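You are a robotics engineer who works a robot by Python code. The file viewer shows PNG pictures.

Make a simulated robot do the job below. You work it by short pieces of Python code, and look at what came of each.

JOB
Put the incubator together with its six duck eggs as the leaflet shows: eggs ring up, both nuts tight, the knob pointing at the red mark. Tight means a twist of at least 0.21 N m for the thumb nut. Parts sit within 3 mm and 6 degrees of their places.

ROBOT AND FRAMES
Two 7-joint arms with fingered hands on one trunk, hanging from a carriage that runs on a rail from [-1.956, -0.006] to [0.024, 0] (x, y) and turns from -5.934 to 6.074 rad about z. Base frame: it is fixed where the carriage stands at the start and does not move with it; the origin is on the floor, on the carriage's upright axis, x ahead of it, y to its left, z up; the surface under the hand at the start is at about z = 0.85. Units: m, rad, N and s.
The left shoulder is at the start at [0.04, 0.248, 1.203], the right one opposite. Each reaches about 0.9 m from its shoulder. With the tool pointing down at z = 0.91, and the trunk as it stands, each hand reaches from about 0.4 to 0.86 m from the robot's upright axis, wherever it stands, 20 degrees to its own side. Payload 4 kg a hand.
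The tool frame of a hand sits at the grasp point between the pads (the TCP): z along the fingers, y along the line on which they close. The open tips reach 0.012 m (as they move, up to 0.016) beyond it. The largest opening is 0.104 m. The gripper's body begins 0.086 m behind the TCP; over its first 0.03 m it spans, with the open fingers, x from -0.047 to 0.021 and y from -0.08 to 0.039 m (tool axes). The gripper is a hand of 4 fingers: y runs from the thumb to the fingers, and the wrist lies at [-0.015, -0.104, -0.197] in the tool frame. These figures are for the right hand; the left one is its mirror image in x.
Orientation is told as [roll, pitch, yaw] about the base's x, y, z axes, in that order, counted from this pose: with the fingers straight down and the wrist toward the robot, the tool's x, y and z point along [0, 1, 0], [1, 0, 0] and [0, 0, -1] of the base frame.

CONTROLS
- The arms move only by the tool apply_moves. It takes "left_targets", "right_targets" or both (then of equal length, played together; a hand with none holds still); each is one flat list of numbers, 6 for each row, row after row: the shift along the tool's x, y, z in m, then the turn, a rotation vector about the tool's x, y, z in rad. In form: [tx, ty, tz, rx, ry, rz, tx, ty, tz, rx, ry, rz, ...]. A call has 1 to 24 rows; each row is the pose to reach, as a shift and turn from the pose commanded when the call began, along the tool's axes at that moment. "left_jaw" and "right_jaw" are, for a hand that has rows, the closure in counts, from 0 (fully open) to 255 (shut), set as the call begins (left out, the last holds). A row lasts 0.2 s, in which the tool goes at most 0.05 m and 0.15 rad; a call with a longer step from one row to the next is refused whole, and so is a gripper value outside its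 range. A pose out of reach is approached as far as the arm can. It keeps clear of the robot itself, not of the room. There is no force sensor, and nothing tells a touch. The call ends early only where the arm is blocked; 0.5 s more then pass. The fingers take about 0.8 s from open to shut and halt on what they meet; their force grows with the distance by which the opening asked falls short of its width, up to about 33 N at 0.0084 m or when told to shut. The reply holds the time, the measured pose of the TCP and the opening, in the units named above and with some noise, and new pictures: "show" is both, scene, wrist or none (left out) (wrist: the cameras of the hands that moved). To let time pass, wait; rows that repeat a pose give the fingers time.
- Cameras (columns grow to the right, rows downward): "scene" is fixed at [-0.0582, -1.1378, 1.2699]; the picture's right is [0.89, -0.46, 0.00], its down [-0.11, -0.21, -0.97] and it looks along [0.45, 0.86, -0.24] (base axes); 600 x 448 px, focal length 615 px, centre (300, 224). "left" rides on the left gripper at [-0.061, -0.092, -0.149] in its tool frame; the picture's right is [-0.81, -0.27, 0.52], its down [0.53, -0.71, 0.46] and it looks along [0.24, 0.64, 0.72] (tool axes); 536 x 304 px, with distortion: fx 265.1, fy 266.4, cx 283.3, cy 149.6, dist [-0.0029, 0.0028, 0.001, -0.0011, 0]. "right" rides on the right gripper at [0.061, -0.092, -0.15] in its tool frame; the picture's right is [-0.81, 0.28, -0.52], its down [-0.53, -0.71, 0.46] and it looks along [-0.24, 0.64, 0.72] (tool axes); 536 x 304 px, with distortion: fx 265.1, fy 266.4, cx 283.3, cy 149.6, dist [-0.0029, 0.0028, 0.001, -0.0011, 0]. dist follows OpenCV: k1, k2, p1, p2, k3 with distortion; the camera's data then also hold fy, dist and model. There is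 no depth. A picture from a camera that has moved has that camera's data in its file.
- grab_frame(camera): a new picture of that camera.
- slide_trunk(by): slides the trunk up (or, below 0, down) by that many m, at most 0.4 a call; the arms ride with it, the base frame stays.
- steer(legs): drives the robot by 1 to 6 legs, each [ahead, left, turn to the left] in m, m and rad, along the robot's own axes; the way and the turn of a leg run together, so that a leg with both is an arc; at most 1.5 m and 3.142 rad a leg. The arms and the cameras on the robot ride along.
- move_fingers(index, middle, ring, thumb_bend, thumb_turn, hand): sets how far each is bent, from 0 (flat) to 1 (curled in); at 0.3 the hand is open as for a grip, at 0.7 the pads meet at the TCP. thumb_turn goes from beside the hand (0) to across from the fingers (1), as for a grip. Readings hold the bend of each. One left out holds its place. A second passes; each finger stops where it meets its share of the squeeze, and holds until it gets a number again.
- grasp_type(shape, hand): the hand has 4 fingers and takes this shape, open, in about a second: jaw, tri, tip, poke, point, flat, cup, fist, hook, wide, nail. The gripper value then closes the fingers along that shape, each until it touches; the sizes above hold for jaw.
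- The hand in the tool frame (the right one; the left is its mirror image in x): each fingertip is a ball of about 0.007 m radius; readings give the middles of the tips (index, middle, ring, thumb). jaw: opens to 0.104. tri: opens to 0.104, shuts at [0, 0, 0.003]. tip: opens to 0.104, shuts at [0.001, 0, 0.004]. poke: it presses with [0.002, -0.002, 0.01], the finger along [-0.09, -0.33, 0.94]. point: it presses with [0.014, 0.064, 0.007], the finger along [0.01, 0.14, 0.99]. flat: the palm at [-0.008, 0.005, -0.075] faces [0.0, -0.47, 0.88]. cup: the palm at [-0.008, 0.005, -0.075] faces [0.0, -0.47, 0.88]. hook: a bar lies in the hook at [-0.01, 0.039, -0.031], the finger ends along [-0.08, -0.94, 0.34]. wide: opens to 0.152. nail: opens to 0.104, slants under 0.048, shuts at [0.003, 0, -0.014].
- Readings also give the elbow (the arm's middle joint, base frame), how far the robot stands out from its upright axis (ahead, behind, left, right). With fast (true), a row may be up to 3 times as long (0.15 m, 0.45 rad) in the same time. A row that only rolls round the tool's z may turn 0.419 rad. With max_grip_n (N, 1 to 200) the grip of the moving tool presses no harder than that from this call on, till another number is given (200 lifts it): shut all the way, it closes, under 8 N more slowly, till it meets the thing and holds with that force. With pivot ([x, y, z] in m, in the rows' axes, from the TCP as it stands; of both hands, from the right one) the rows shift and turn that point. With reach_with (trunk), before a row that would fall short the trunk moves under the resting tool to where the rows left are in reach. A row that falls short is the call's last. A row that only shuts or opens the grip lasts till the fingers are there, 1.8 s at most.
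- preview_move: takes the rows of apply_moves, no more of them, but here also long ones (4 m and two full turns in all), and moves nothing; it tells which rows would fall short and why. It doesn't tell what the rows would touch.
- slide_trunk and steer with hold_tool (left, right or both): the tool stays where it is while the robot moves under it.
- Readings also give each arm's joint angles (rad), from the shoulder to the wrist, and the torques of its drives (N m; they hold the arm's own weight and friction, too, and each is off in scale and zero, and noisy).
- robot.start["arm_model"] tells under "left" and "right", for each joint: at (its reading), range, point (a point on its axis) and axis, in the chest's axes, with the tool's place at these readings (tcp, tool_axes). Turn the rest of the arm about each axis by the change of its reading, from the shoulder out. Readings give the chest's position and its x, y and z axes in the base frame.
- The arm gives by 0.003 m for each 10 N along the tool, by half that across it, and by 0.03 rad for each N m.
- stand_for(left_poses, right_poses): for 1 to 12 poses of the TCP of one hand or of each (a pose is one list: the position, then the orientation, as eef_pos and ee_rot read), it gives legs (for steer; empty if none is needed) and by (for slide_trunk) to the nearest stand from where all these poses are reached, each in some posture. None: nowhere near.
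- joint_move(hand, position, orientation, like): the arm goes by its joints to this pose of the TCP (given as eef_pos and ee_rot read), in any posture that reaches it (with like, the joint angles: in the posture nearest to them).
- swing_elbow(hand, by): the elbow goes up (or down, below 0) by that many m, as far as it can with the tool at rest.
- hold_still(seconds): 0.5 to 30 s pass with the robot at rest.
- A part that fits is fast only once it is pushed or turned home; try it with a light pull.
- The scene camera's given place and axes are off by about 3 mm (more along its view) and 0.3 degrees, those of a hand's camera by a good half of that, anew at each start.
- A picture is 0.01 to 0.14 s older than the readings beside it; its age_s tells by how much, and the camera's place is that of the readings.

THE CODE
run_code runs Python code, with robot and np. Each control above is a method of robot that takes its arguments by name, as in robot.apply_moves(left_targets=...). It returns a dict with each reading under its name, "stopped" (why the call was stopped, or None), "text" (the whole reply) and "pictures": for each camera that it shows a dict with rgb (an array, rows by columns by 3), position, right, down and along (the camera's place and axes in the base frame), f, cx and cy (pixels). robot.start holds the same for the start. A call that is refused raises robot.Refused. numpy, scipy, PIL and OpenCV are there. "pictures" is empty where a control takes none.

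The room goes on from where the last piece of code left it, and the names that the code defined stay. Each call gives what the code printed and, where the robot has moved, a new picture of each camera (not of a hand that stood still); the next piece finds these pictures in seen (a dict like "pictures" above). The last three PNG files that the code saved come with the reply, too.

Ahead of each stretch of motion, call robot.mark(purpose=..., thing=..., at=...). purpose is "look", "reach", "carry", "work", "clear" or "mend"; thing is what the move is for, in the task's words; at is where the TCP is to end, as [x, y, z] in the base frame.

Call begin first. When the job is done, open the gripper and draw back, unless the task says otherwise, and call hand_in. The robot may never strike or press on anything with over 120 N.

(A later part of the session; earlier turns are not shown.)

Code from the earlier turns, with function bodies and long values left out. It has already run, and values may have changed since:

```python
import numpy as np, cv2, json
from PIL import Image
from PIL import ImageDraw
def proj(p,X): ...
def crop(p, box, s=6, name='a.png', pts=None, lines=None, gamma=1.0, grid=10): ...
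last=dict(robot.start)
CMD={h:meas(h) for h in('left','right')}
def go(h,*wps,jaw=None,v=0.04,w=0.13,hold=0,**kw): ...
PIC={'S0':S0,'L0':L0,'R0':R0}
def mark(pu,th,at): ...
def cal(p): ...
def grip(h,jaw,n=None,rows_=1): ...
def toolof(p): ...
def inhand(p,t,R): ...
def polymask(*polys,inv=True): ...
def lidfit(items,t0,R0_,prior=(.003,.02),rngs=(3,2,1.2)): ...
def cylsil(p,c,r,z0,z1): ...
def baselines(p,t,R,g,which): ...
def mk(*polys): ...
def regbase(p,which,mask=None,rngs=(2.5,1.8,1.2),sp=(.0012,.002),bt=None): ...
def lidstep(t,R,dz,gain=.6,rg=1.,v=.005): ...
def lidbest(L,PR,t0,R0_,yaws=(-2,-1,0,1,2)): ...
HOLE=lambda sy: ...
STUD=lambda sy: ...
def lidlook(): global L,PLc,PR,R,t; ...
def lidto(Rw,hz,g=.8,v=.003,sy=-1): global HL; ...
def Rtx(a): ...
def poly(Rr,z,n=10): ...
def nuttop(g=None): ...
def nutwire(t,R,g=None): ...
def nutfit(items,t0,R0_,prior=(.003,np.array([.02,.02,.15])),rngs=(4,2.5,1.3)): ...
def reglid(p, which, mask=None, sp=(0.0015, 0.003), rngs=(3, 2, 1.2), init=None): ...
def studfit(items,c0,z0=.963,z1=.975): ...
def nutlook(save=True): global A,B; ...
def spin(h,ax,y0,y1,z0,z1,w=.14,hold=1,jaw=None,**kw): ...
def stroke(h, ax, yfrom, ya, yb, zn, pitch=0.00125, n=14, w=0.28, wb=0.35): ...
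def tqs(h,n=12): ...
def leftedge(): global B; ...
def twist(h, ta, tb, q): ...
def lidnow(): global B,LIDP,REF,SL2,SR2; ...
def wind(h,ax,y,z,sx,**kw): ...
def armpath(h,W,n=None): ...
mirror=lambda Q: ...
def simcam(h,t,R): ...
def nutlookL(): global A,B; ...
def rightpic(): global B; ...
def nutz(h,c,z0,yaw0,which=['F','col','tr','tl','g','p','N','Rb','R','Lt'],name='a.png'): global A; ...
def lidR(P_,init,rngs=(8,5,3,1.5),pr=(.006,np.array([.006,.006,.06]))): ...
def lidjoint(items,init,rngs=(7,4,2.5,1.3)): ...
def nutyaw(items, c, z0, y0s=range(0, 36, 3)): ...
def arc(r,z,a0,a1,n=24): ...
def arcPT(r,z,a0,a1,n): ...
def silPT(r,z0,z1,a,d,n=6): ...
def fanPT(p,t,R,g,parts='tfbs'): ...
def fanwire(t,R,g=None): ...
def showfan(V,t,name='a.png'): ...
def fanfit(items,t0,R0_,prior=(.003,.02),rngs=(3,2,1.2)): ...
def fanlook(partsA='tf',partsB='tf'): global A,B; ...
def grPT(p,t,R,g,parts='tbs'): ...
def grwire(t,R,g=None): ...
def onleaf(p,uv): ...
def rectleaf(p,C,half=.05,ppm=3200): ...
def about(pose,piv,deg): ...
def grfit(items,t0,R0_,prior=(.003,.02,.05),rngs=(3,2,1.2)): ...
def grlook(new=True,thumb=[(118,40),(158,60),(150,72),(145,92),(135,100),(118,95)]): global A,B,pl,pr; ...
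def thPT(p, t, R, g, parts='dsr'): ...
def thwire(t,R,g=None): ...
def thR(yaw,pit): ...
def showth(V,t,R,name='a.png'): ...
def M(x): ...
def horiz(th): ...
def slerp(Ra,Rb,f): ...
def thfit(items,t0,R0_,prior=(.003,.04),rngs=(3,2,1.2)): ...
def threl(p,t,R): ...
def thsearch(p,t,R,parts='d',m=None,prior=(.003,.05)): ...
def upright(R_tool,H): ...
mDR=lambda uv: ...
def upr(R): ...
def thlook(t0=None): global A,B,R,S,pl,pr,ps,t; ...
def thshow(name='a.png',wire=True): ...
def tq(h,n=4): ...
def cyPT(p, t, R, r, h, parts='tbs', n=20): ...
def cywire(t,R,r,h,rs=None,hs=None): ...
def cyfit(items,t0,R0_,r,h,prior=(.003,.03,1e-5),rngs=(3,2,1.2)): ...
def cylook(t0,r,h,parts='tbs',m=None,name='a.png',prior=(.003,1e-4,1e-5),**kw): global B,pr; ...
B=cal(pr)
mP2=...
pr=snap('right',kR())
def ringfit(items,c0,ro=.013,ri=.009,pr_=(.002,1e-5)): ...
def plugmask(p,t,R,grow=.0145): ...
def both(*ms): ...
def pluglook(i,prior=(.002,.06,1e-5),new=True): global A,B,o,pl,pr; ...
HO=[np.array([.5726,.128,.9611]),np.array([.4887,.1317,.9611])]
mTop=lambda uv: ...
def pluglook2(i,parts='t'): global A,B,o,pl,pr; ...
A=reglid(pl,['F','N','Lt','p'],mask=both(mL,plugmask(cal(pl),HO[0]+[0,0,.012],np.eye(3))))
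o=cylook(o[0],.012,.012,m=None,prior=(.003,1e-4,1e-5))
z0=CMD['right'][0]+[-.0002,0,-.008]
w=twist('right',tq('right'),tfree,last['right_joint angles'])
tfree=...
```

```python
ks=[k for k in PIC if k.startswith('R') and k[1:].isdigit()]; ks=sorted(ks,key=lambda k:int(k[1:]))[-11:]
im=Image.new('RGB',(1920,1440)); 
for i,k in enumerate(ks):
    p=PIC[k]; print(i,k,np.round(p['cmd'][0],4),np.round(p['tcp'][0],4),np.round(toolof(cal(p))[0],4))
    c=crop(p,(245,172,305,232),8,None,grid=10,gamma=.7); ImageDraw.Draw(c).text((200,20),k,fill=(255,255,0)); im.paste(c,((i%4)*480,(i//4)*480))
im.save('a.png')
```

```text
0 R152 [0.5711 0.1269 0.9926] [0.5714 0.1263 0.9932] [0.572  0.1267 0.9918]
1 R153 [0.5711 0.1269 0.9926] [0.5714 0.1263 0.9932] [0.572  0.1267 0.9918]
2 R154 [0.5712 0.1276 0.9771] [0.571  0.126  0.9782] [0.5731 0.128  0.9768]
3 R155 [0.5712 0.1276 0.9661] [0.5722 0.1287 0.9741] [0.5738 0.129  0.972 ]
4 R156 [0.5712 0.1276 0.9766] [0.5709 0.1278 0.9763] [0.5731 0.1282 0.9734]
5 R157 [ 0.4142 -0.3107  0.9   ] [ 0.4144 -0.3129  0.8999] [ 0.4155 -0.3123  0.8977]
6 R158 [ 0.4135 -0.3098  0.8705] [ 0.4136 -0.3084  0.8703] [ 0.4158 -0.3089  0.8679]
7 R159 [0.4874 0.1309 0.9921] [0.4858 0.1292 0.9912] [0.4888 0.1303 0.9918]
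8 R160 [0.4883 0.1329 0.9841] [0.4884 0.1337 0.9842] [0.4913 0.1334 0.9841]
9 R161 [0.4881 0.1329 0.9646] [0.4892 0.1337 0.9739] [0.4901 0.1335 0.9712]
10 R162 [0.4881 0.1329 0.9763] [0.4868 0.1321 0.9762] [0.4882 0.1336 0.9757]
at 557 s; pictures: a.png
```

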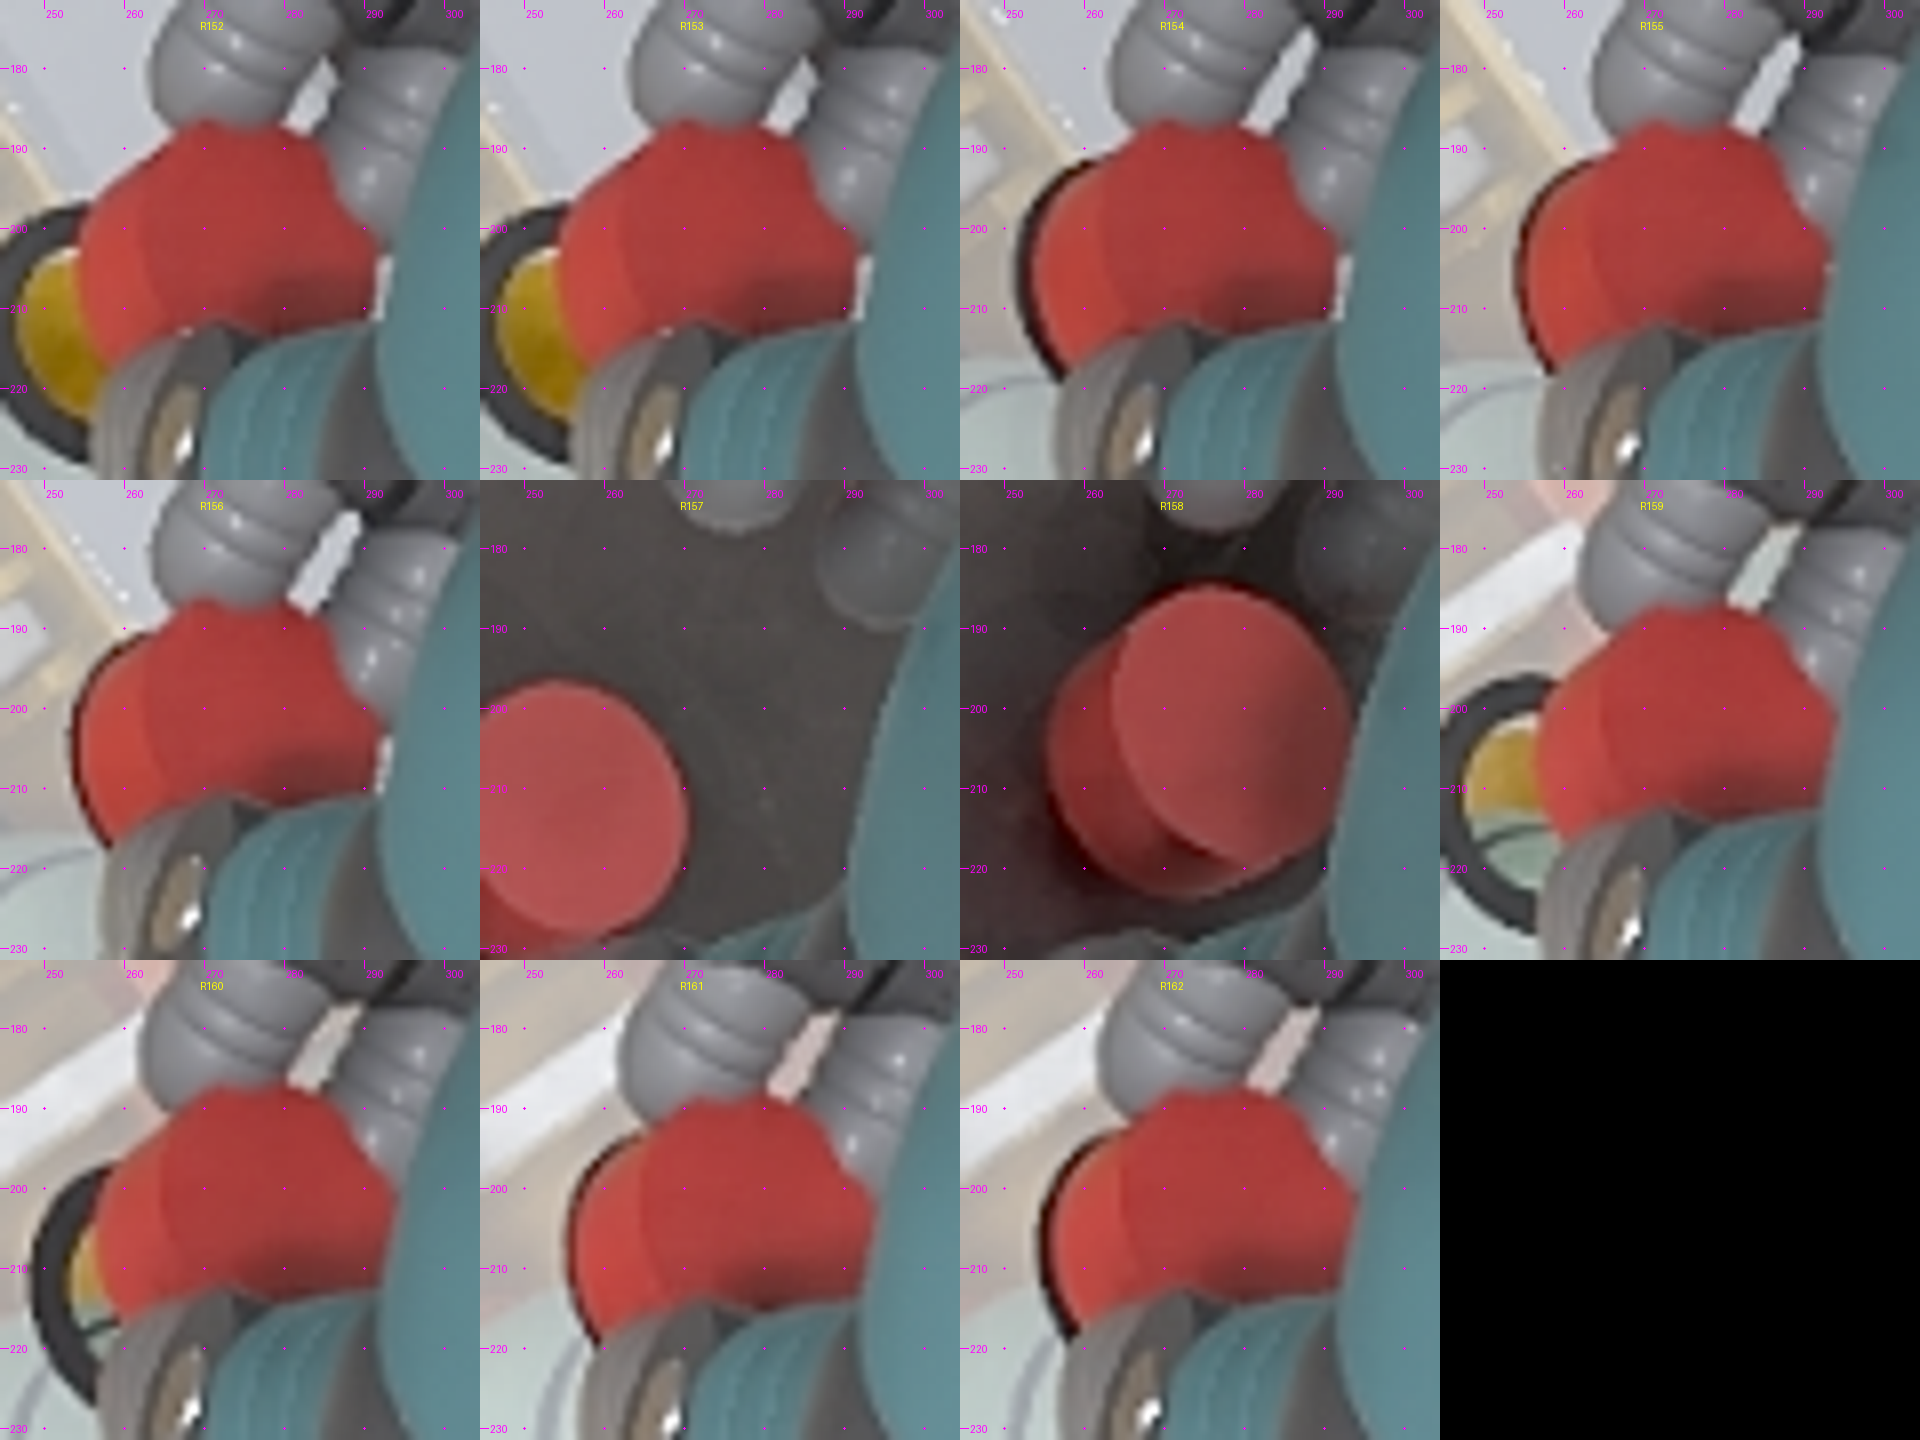

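```python
mark('mend','plug',z0)
grip('right',190)
grip('right',255,16)
pluglook2(1)
print('in hand',inhand(B,o[0],o[1])[0]*1000)
crop(pr,(245,172,305,232),8,'b.png',grid=10,gamma=.7)
```

```text
right t=557.9 pos [0.4867 0.1322 0.976 ] rpy [-0.1 -0.2 25. ] err mm [-1.4 -0.7 -0.3] deg [ 0.  -0.2  0. ] w 0.0262 q [1.67, 0.16, -1.75, 1.74, 1.0, -1.16, 1.31]
tips [[0.0089, 0.0209, 0.0034], [-0.0091, 0.0202, 0.0046], [-0.025, -0.0068, -0.0571], [0.0002, -0.0206, 0.0033]] [0.59, 0.59, 0.96, 0.59, 1.0]
right t=558.8 pos [0.487  0.1322 0.9762] rpy [-0.1 -0.2 25. ] err mm [-1.1 -0.7 -0.1] deg [ 0.  -0.2  0. ] w 0.0147 q [1.67, 0.16, -1.75, 1.74, 1.0, -1.16, 1.31]
tips [[0.008, 0.0126, 0.0038], [-0.0089, 0.0133, 0.0032], [-0.0252, -0.0063, -0.0554], [0.0, -0.0178, 0.0026]] [0.65, 0.64, 0.96, 0.63, 1.0]
n [(129, 137, 0.12)]
sd [0.0008 0.0007 0.0005 0.0021 0.002  0.0021]
reg [ 1.3  0.4  2.4 -2.2 -2.  -0.7]
n [(16, 16, 0.12)]
sd [0.0013 0.0009 0.0015 0.0027 0.0029 0.0027]
reg [ 0.2  0.5  0.   0.1 -0.  -0.7]
held [-0.7  0.4 14.9] [0.004 0.011 1.   ]
n [(35, 40, 0.19), (12, 12, 0.11)]
sd [0.0003 0.0003 0.0004 0.0156 0.0168 0.     0.    ]
top-hole [-0.6 -0.5 13. ] axis [ 0.004 -0.012  1.   ]
in hand [-1.7387 -1.1426  1.5945]
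at 559 s; pictures: scene, a.png, b.png
```

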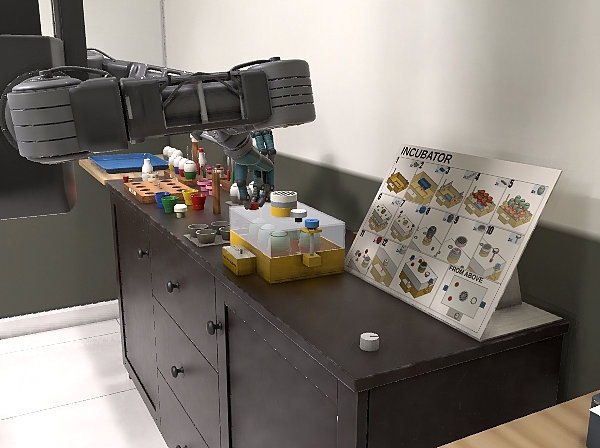

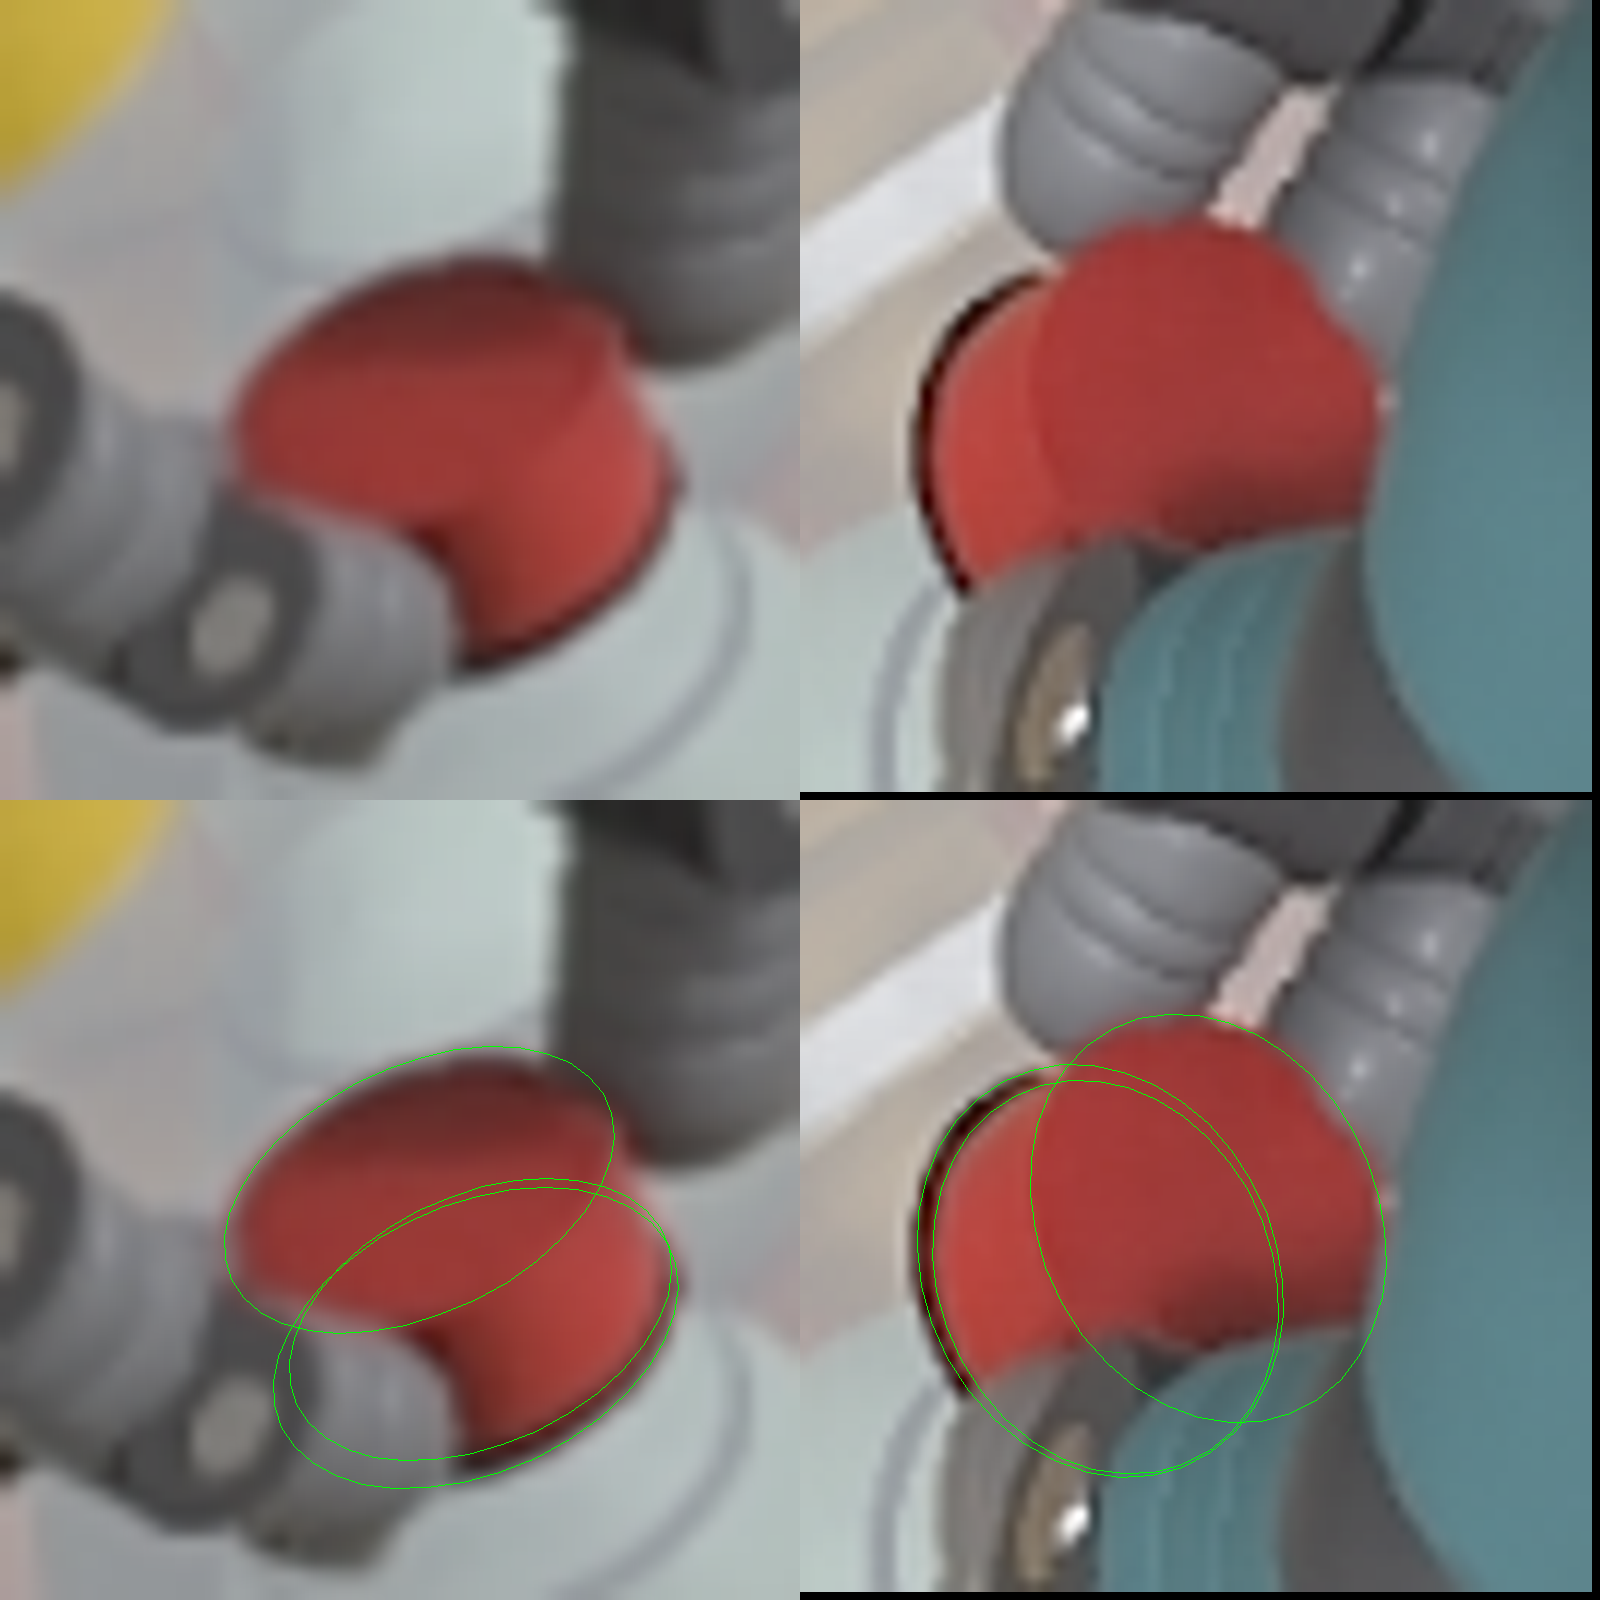

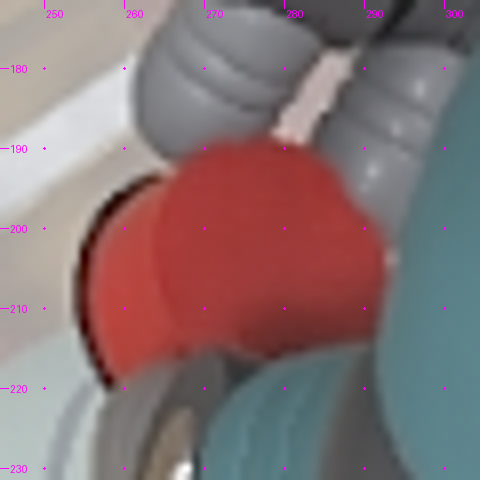

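```python
mP4=polymask([(230,224),(262,214),(292,212),(293,200),(304,175),(300,150),(400,150),(400,304),(230,304)],[(286,192),(290,188),(300,200),(292,204)])
mA=lambda uv:~((uv[:,0]<proj(A,HO[1])[0]-0)&(uv[:,1]>proj(A,HO[1])[1]-3))
for k in ['R152','R156','R160','R161','R162','R163']:
    p=cal(PIC[k]); tt,RT=toolof(p)
    import io,contextlib
    with contextlib.redirect_stdout(io.StringIO()):
        q=cyfit([(p,'tbs',mP2 if k!='R163' else mP4)],tt+RT@np.array([0,-.0008,.0]),np.eye(3),.012,.012,prior=(.002,.1,1e-5),rngs=(1.5,1.2,1))
    h=inhand(p,q[0],q[1]); print(k,(h[0]*1000).round(1),h[1][:,2].round(3))
q=cyfit([(A,'ts',mA),(B,'ts',mP4)],o[0],np.eye(3),.012,.012,prior=(.002,.1,1e-5),rngs=(1.5,1.2,1)); print((q[0]-HO[1])*1000,q[1][:,2])
kl=sorted([k for k in PIC if k[0]=='L' and k[1:].isdigit()],key=lambda k:int(k[1:]))[-4:]
im=Image.new('RGB',(1600,1600)); u=proj(A,HO[1]+[0,0,.006])
for i,k in enumerate(kl): im.paste(crop(PIC[k],(u[0]-28,u[1]-25,u[0]+22,u[1]+25),16,None,grid=10,gamma=.7),((i%2)*800,(i//2)*800))
im.save('a.png')
```

```text
R152 [ 0.5 -0.6  0.5] [-0.003  0.004 -1.   ]
R156 [ 0.8 -0.7 -0.2] [-0.002  0.063 -0.998]
R160 [-0.8 -0.4 -0.6] [ 0.014  0.042 -0.999]
R161 [-0.8 -1.6 -0.2] [-0.056  0.031 -0.998]
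R162 [-0.3 -1.8  0.1] [-0.051  0.021 -0.998]
R163 [-0.2 -1.8  0. ] [-0.048  0.065 -0.997]
n [(31, 34, 0.13), (22, 23, 0.07)]
sd [0.0003 0.0002 0.0003 0.0273 0.028  0.     0.    ]
[-0.5166 -0.6164 12.7851] [ 0.0046 -0.0222  0.9997]
at 559 s; pictures: a.png
```

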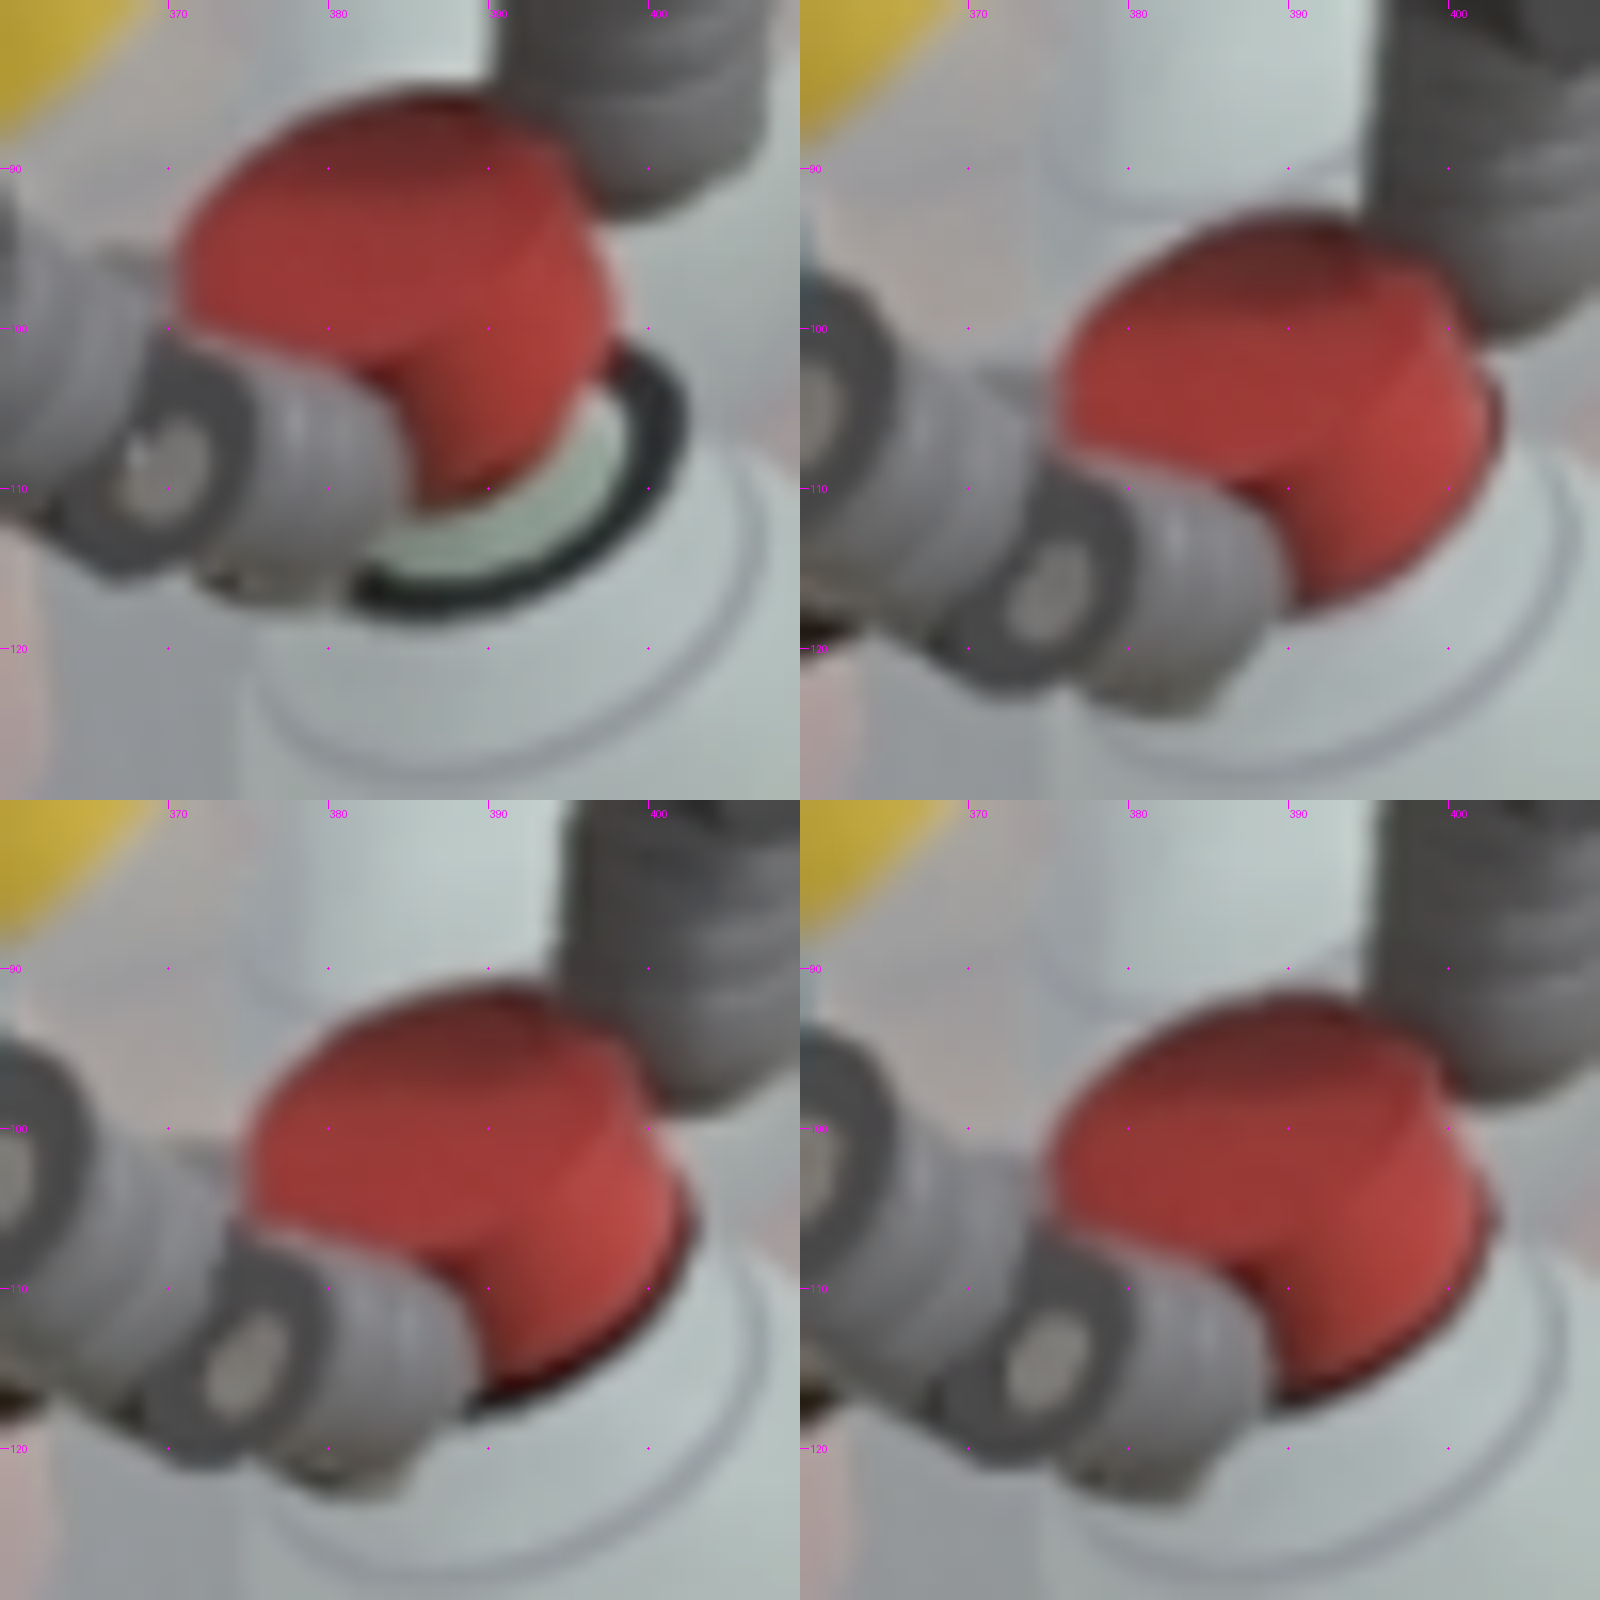

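```python
tfree=tq('right'); mark('work','plug',z0-[0,0,.002])
go('right',(z0+[-.0004,-.0002,-.0115],None),v=.002,hold=2)
twist('right',tq('right'),tfree,last['right_joint angles']); print(last['right_fingertips'])
pluglook2(1); print(toolof(cal(pr))[0])
im=Image.new('RGB',(960,480)); im.paste(crop(PIC['R163'],(245,172,305,232),8,None,grid=10,gamma=.7),(0,0)); im.paste(crop(pr,(245,172,305,232),8,None,grid=10,gamma=.7),(480,0)); im.save('b.png')
```

```text
right t=560.8 pos [0.4882 0.1322 0.9733] rpy [ 0.1 -0.3 25.1] err mm [ 0.5 -0.5  8.7] deg [ 0.2 -0.2  0.1] w 0.0155 q [1.66, 0.16, -1.75, 1.74, 0.99, -1.16, 1.32]
wrench by the hand [  1.74   2.58 -15.95   0.02  -0.     0.12] sd [0.56 0.57 0.76 0.08 0.07 0.06]
[[0.0094, 0.0122, 0.0038], [-0.0093, 0.0129, 0.0044], [-0.025, -0.0035, -0.0657], [0.0, -0.0178, 0.0026]]
n [(127, 137, 0.13)]
sd [0.0008 0.0007 0.0005 0.0022 0.002  0.0021]
reg [ 0.3  0.   1.7 -1.2 -3.  -0.6]
n [(16, 16, 0.08)]
sd [0.0013 0.0009 0.0015 0.0027 0.0029 0.0027]
reg [ 0.   0.1  0.   0.4 -0.2 -0.6]
held [ 0.6  0.8 10.9] [0.003 0.005 1.   ]
n [(35, 40, 0.17), (11, 12, 0.15)]
sd [0.0002 0.0004 0.0004 0.0156 0.017  0.     0.    ]
top-hole [-0.2  0.2 11.8] axis [-0.    -0.009  1.   ]
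[0.4896 0.1337 0.9717]
at 561 s; pictures: scene, a.png, b.png
```

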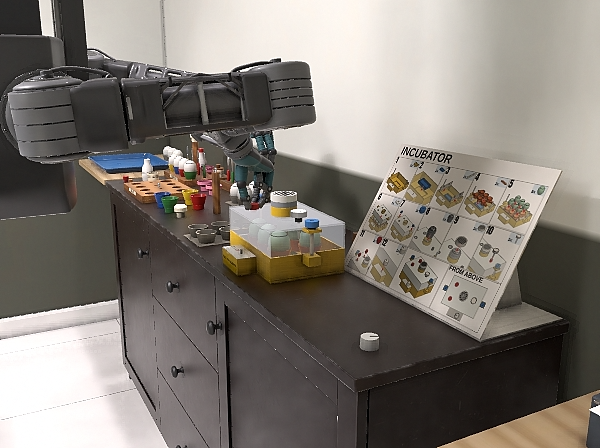

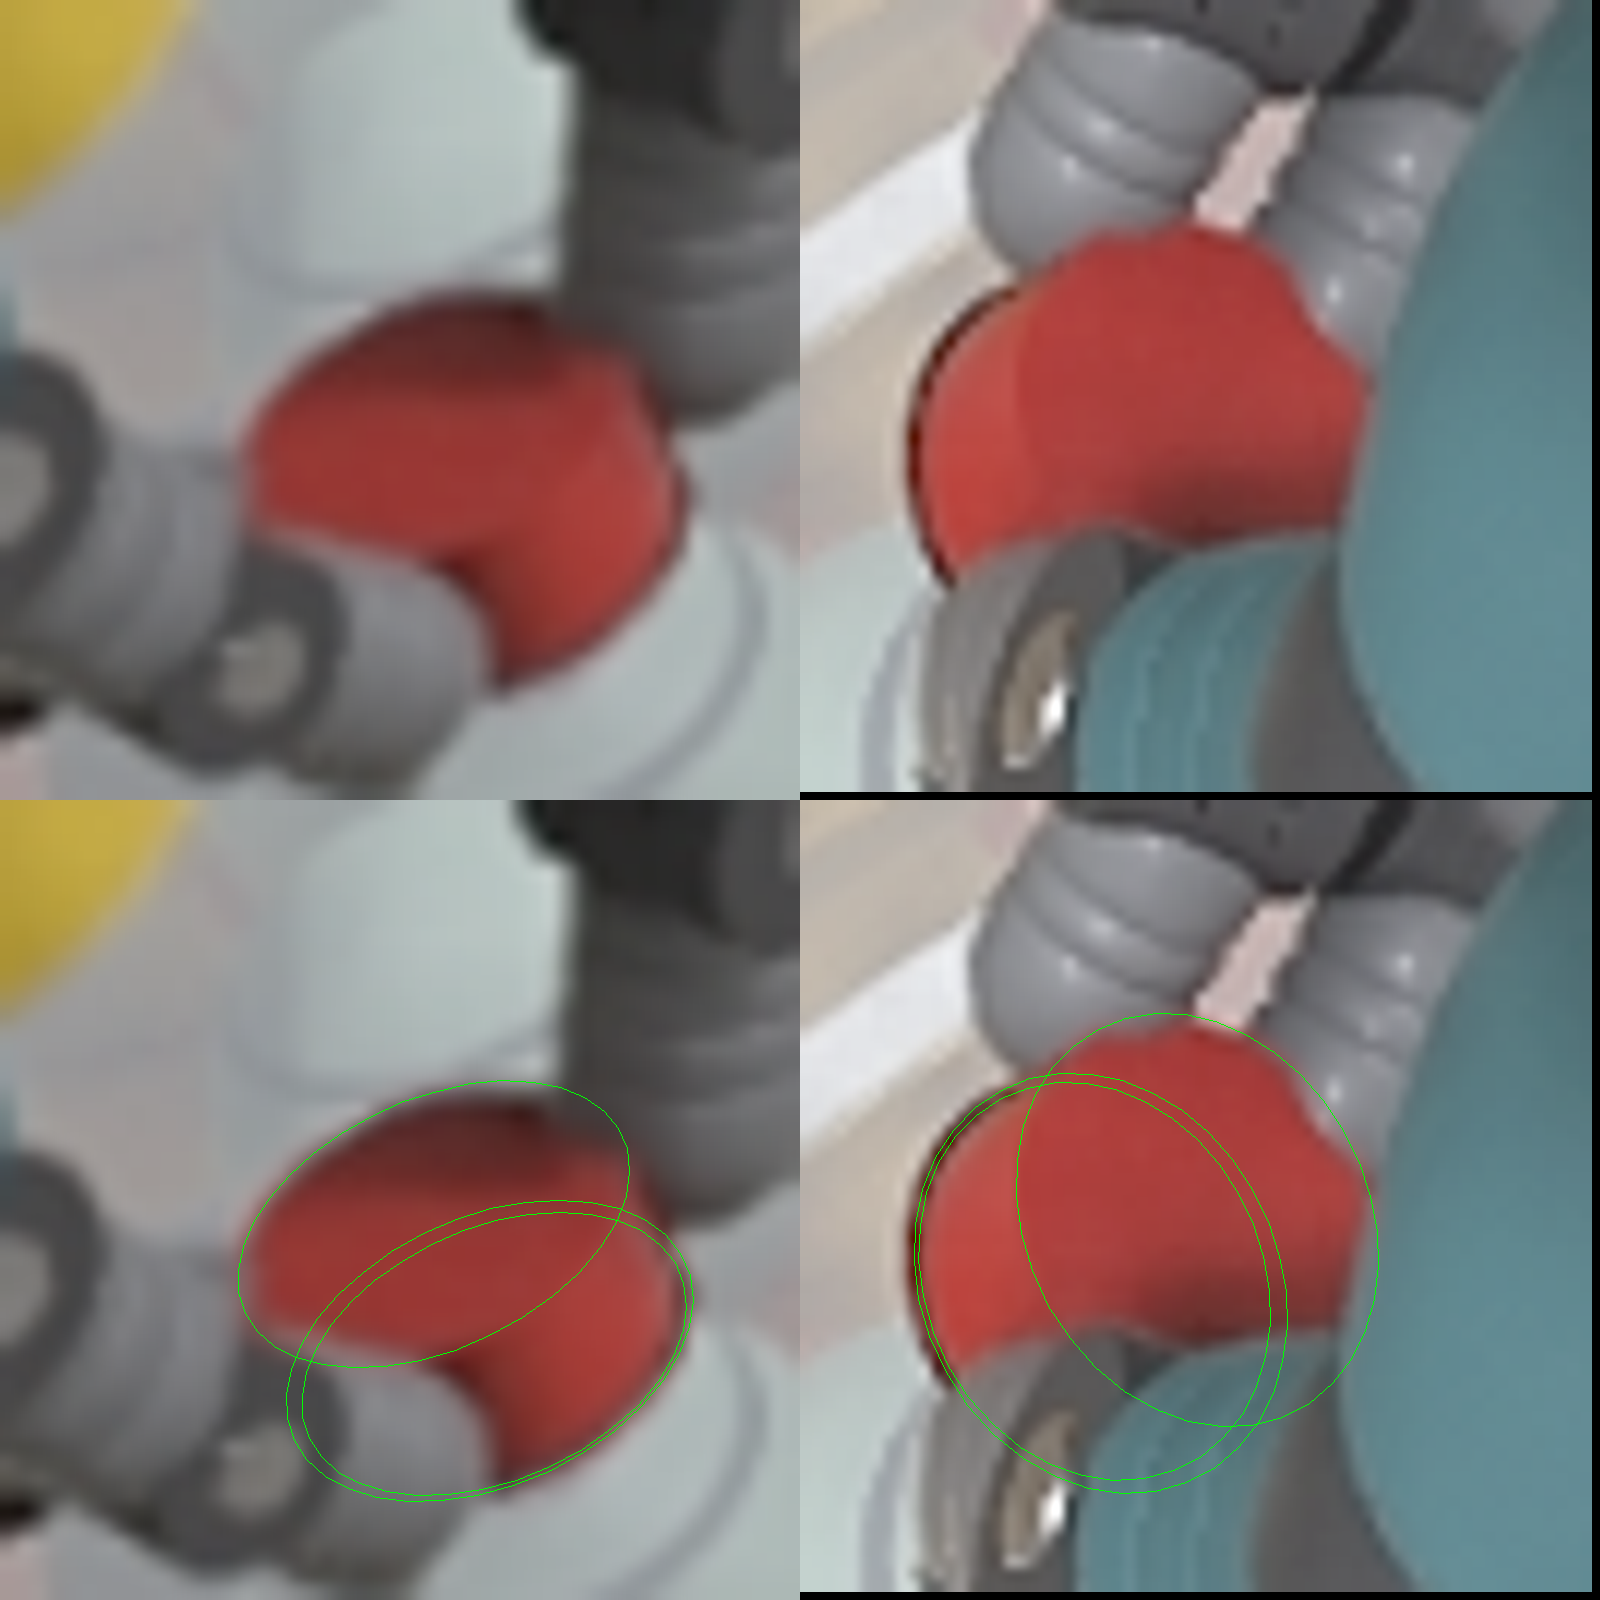

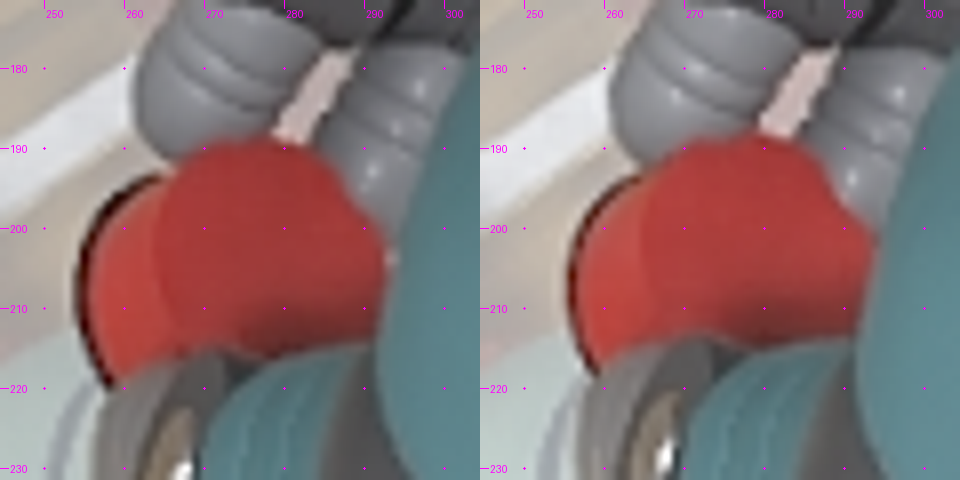

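```python
go('right',(z0+[0,0,.0012],None),v=.003,hold=2)
twist('right',tq('right'),tfree,last['right_joint angles']); print(last['right_fingertips'])
pluglook2(1); print(toolof(cal(pr))[0],CMD['right'][0])
```

```text
right t=562.5 pos [0.4885 0.1321 0.9774] rpy [-0.1 -0.3 25.2] err mm [ 0.4 -0.8  0.1] deg [ 0.1 -0.3  0.2] w 0.0152 q [1.66, 0.16, -1.74, 1.74, 1.0, -1.17, 1.31]
wrench by the hand [-0.65 -0.59  1.36  0.03  0.    0.07] sd [0.56 0.56 0.76 0.08 0.07 0.06]
[[0.008, 0.0127, 0.0046], [-0.0086, 0.0135, 0.0049], [-0.025, -0.0035, -0.0657], [0.0012, -0.0169, 0.0037]]
n [(130, 140, 0.12)]
sd [0.0007 0.0007 0.0005 0.0021 0.0019 0.0021]
reg [ 1.8 -0.   1.7 -1.2 -1.5 -0.5]
n [(16, 16, 0.14)]
sd [0.0013 0.0009 0.0015 0.0027 0.0029 0.0027]
reg [ 0.1  0.3  0.   0.4 -0.2 -0.8]
held [ 1.3  0.2 14.6] [0.003 0.01  1.   ]
n [(32, 40, 0.23), (12, 12, 0.19)]
sd [0.0003 0.0003 0.0004 0.0157 0.0175 0.     0.    ]
top-hole [ 0.4 -0.3 15.7] axis [ 0.005 -0.017  1.   ]
[0.4903 0.1333 0.9754] [0.4881 0.1329 0.9773]
at 563 s; pictures: scene, right, a.png
```

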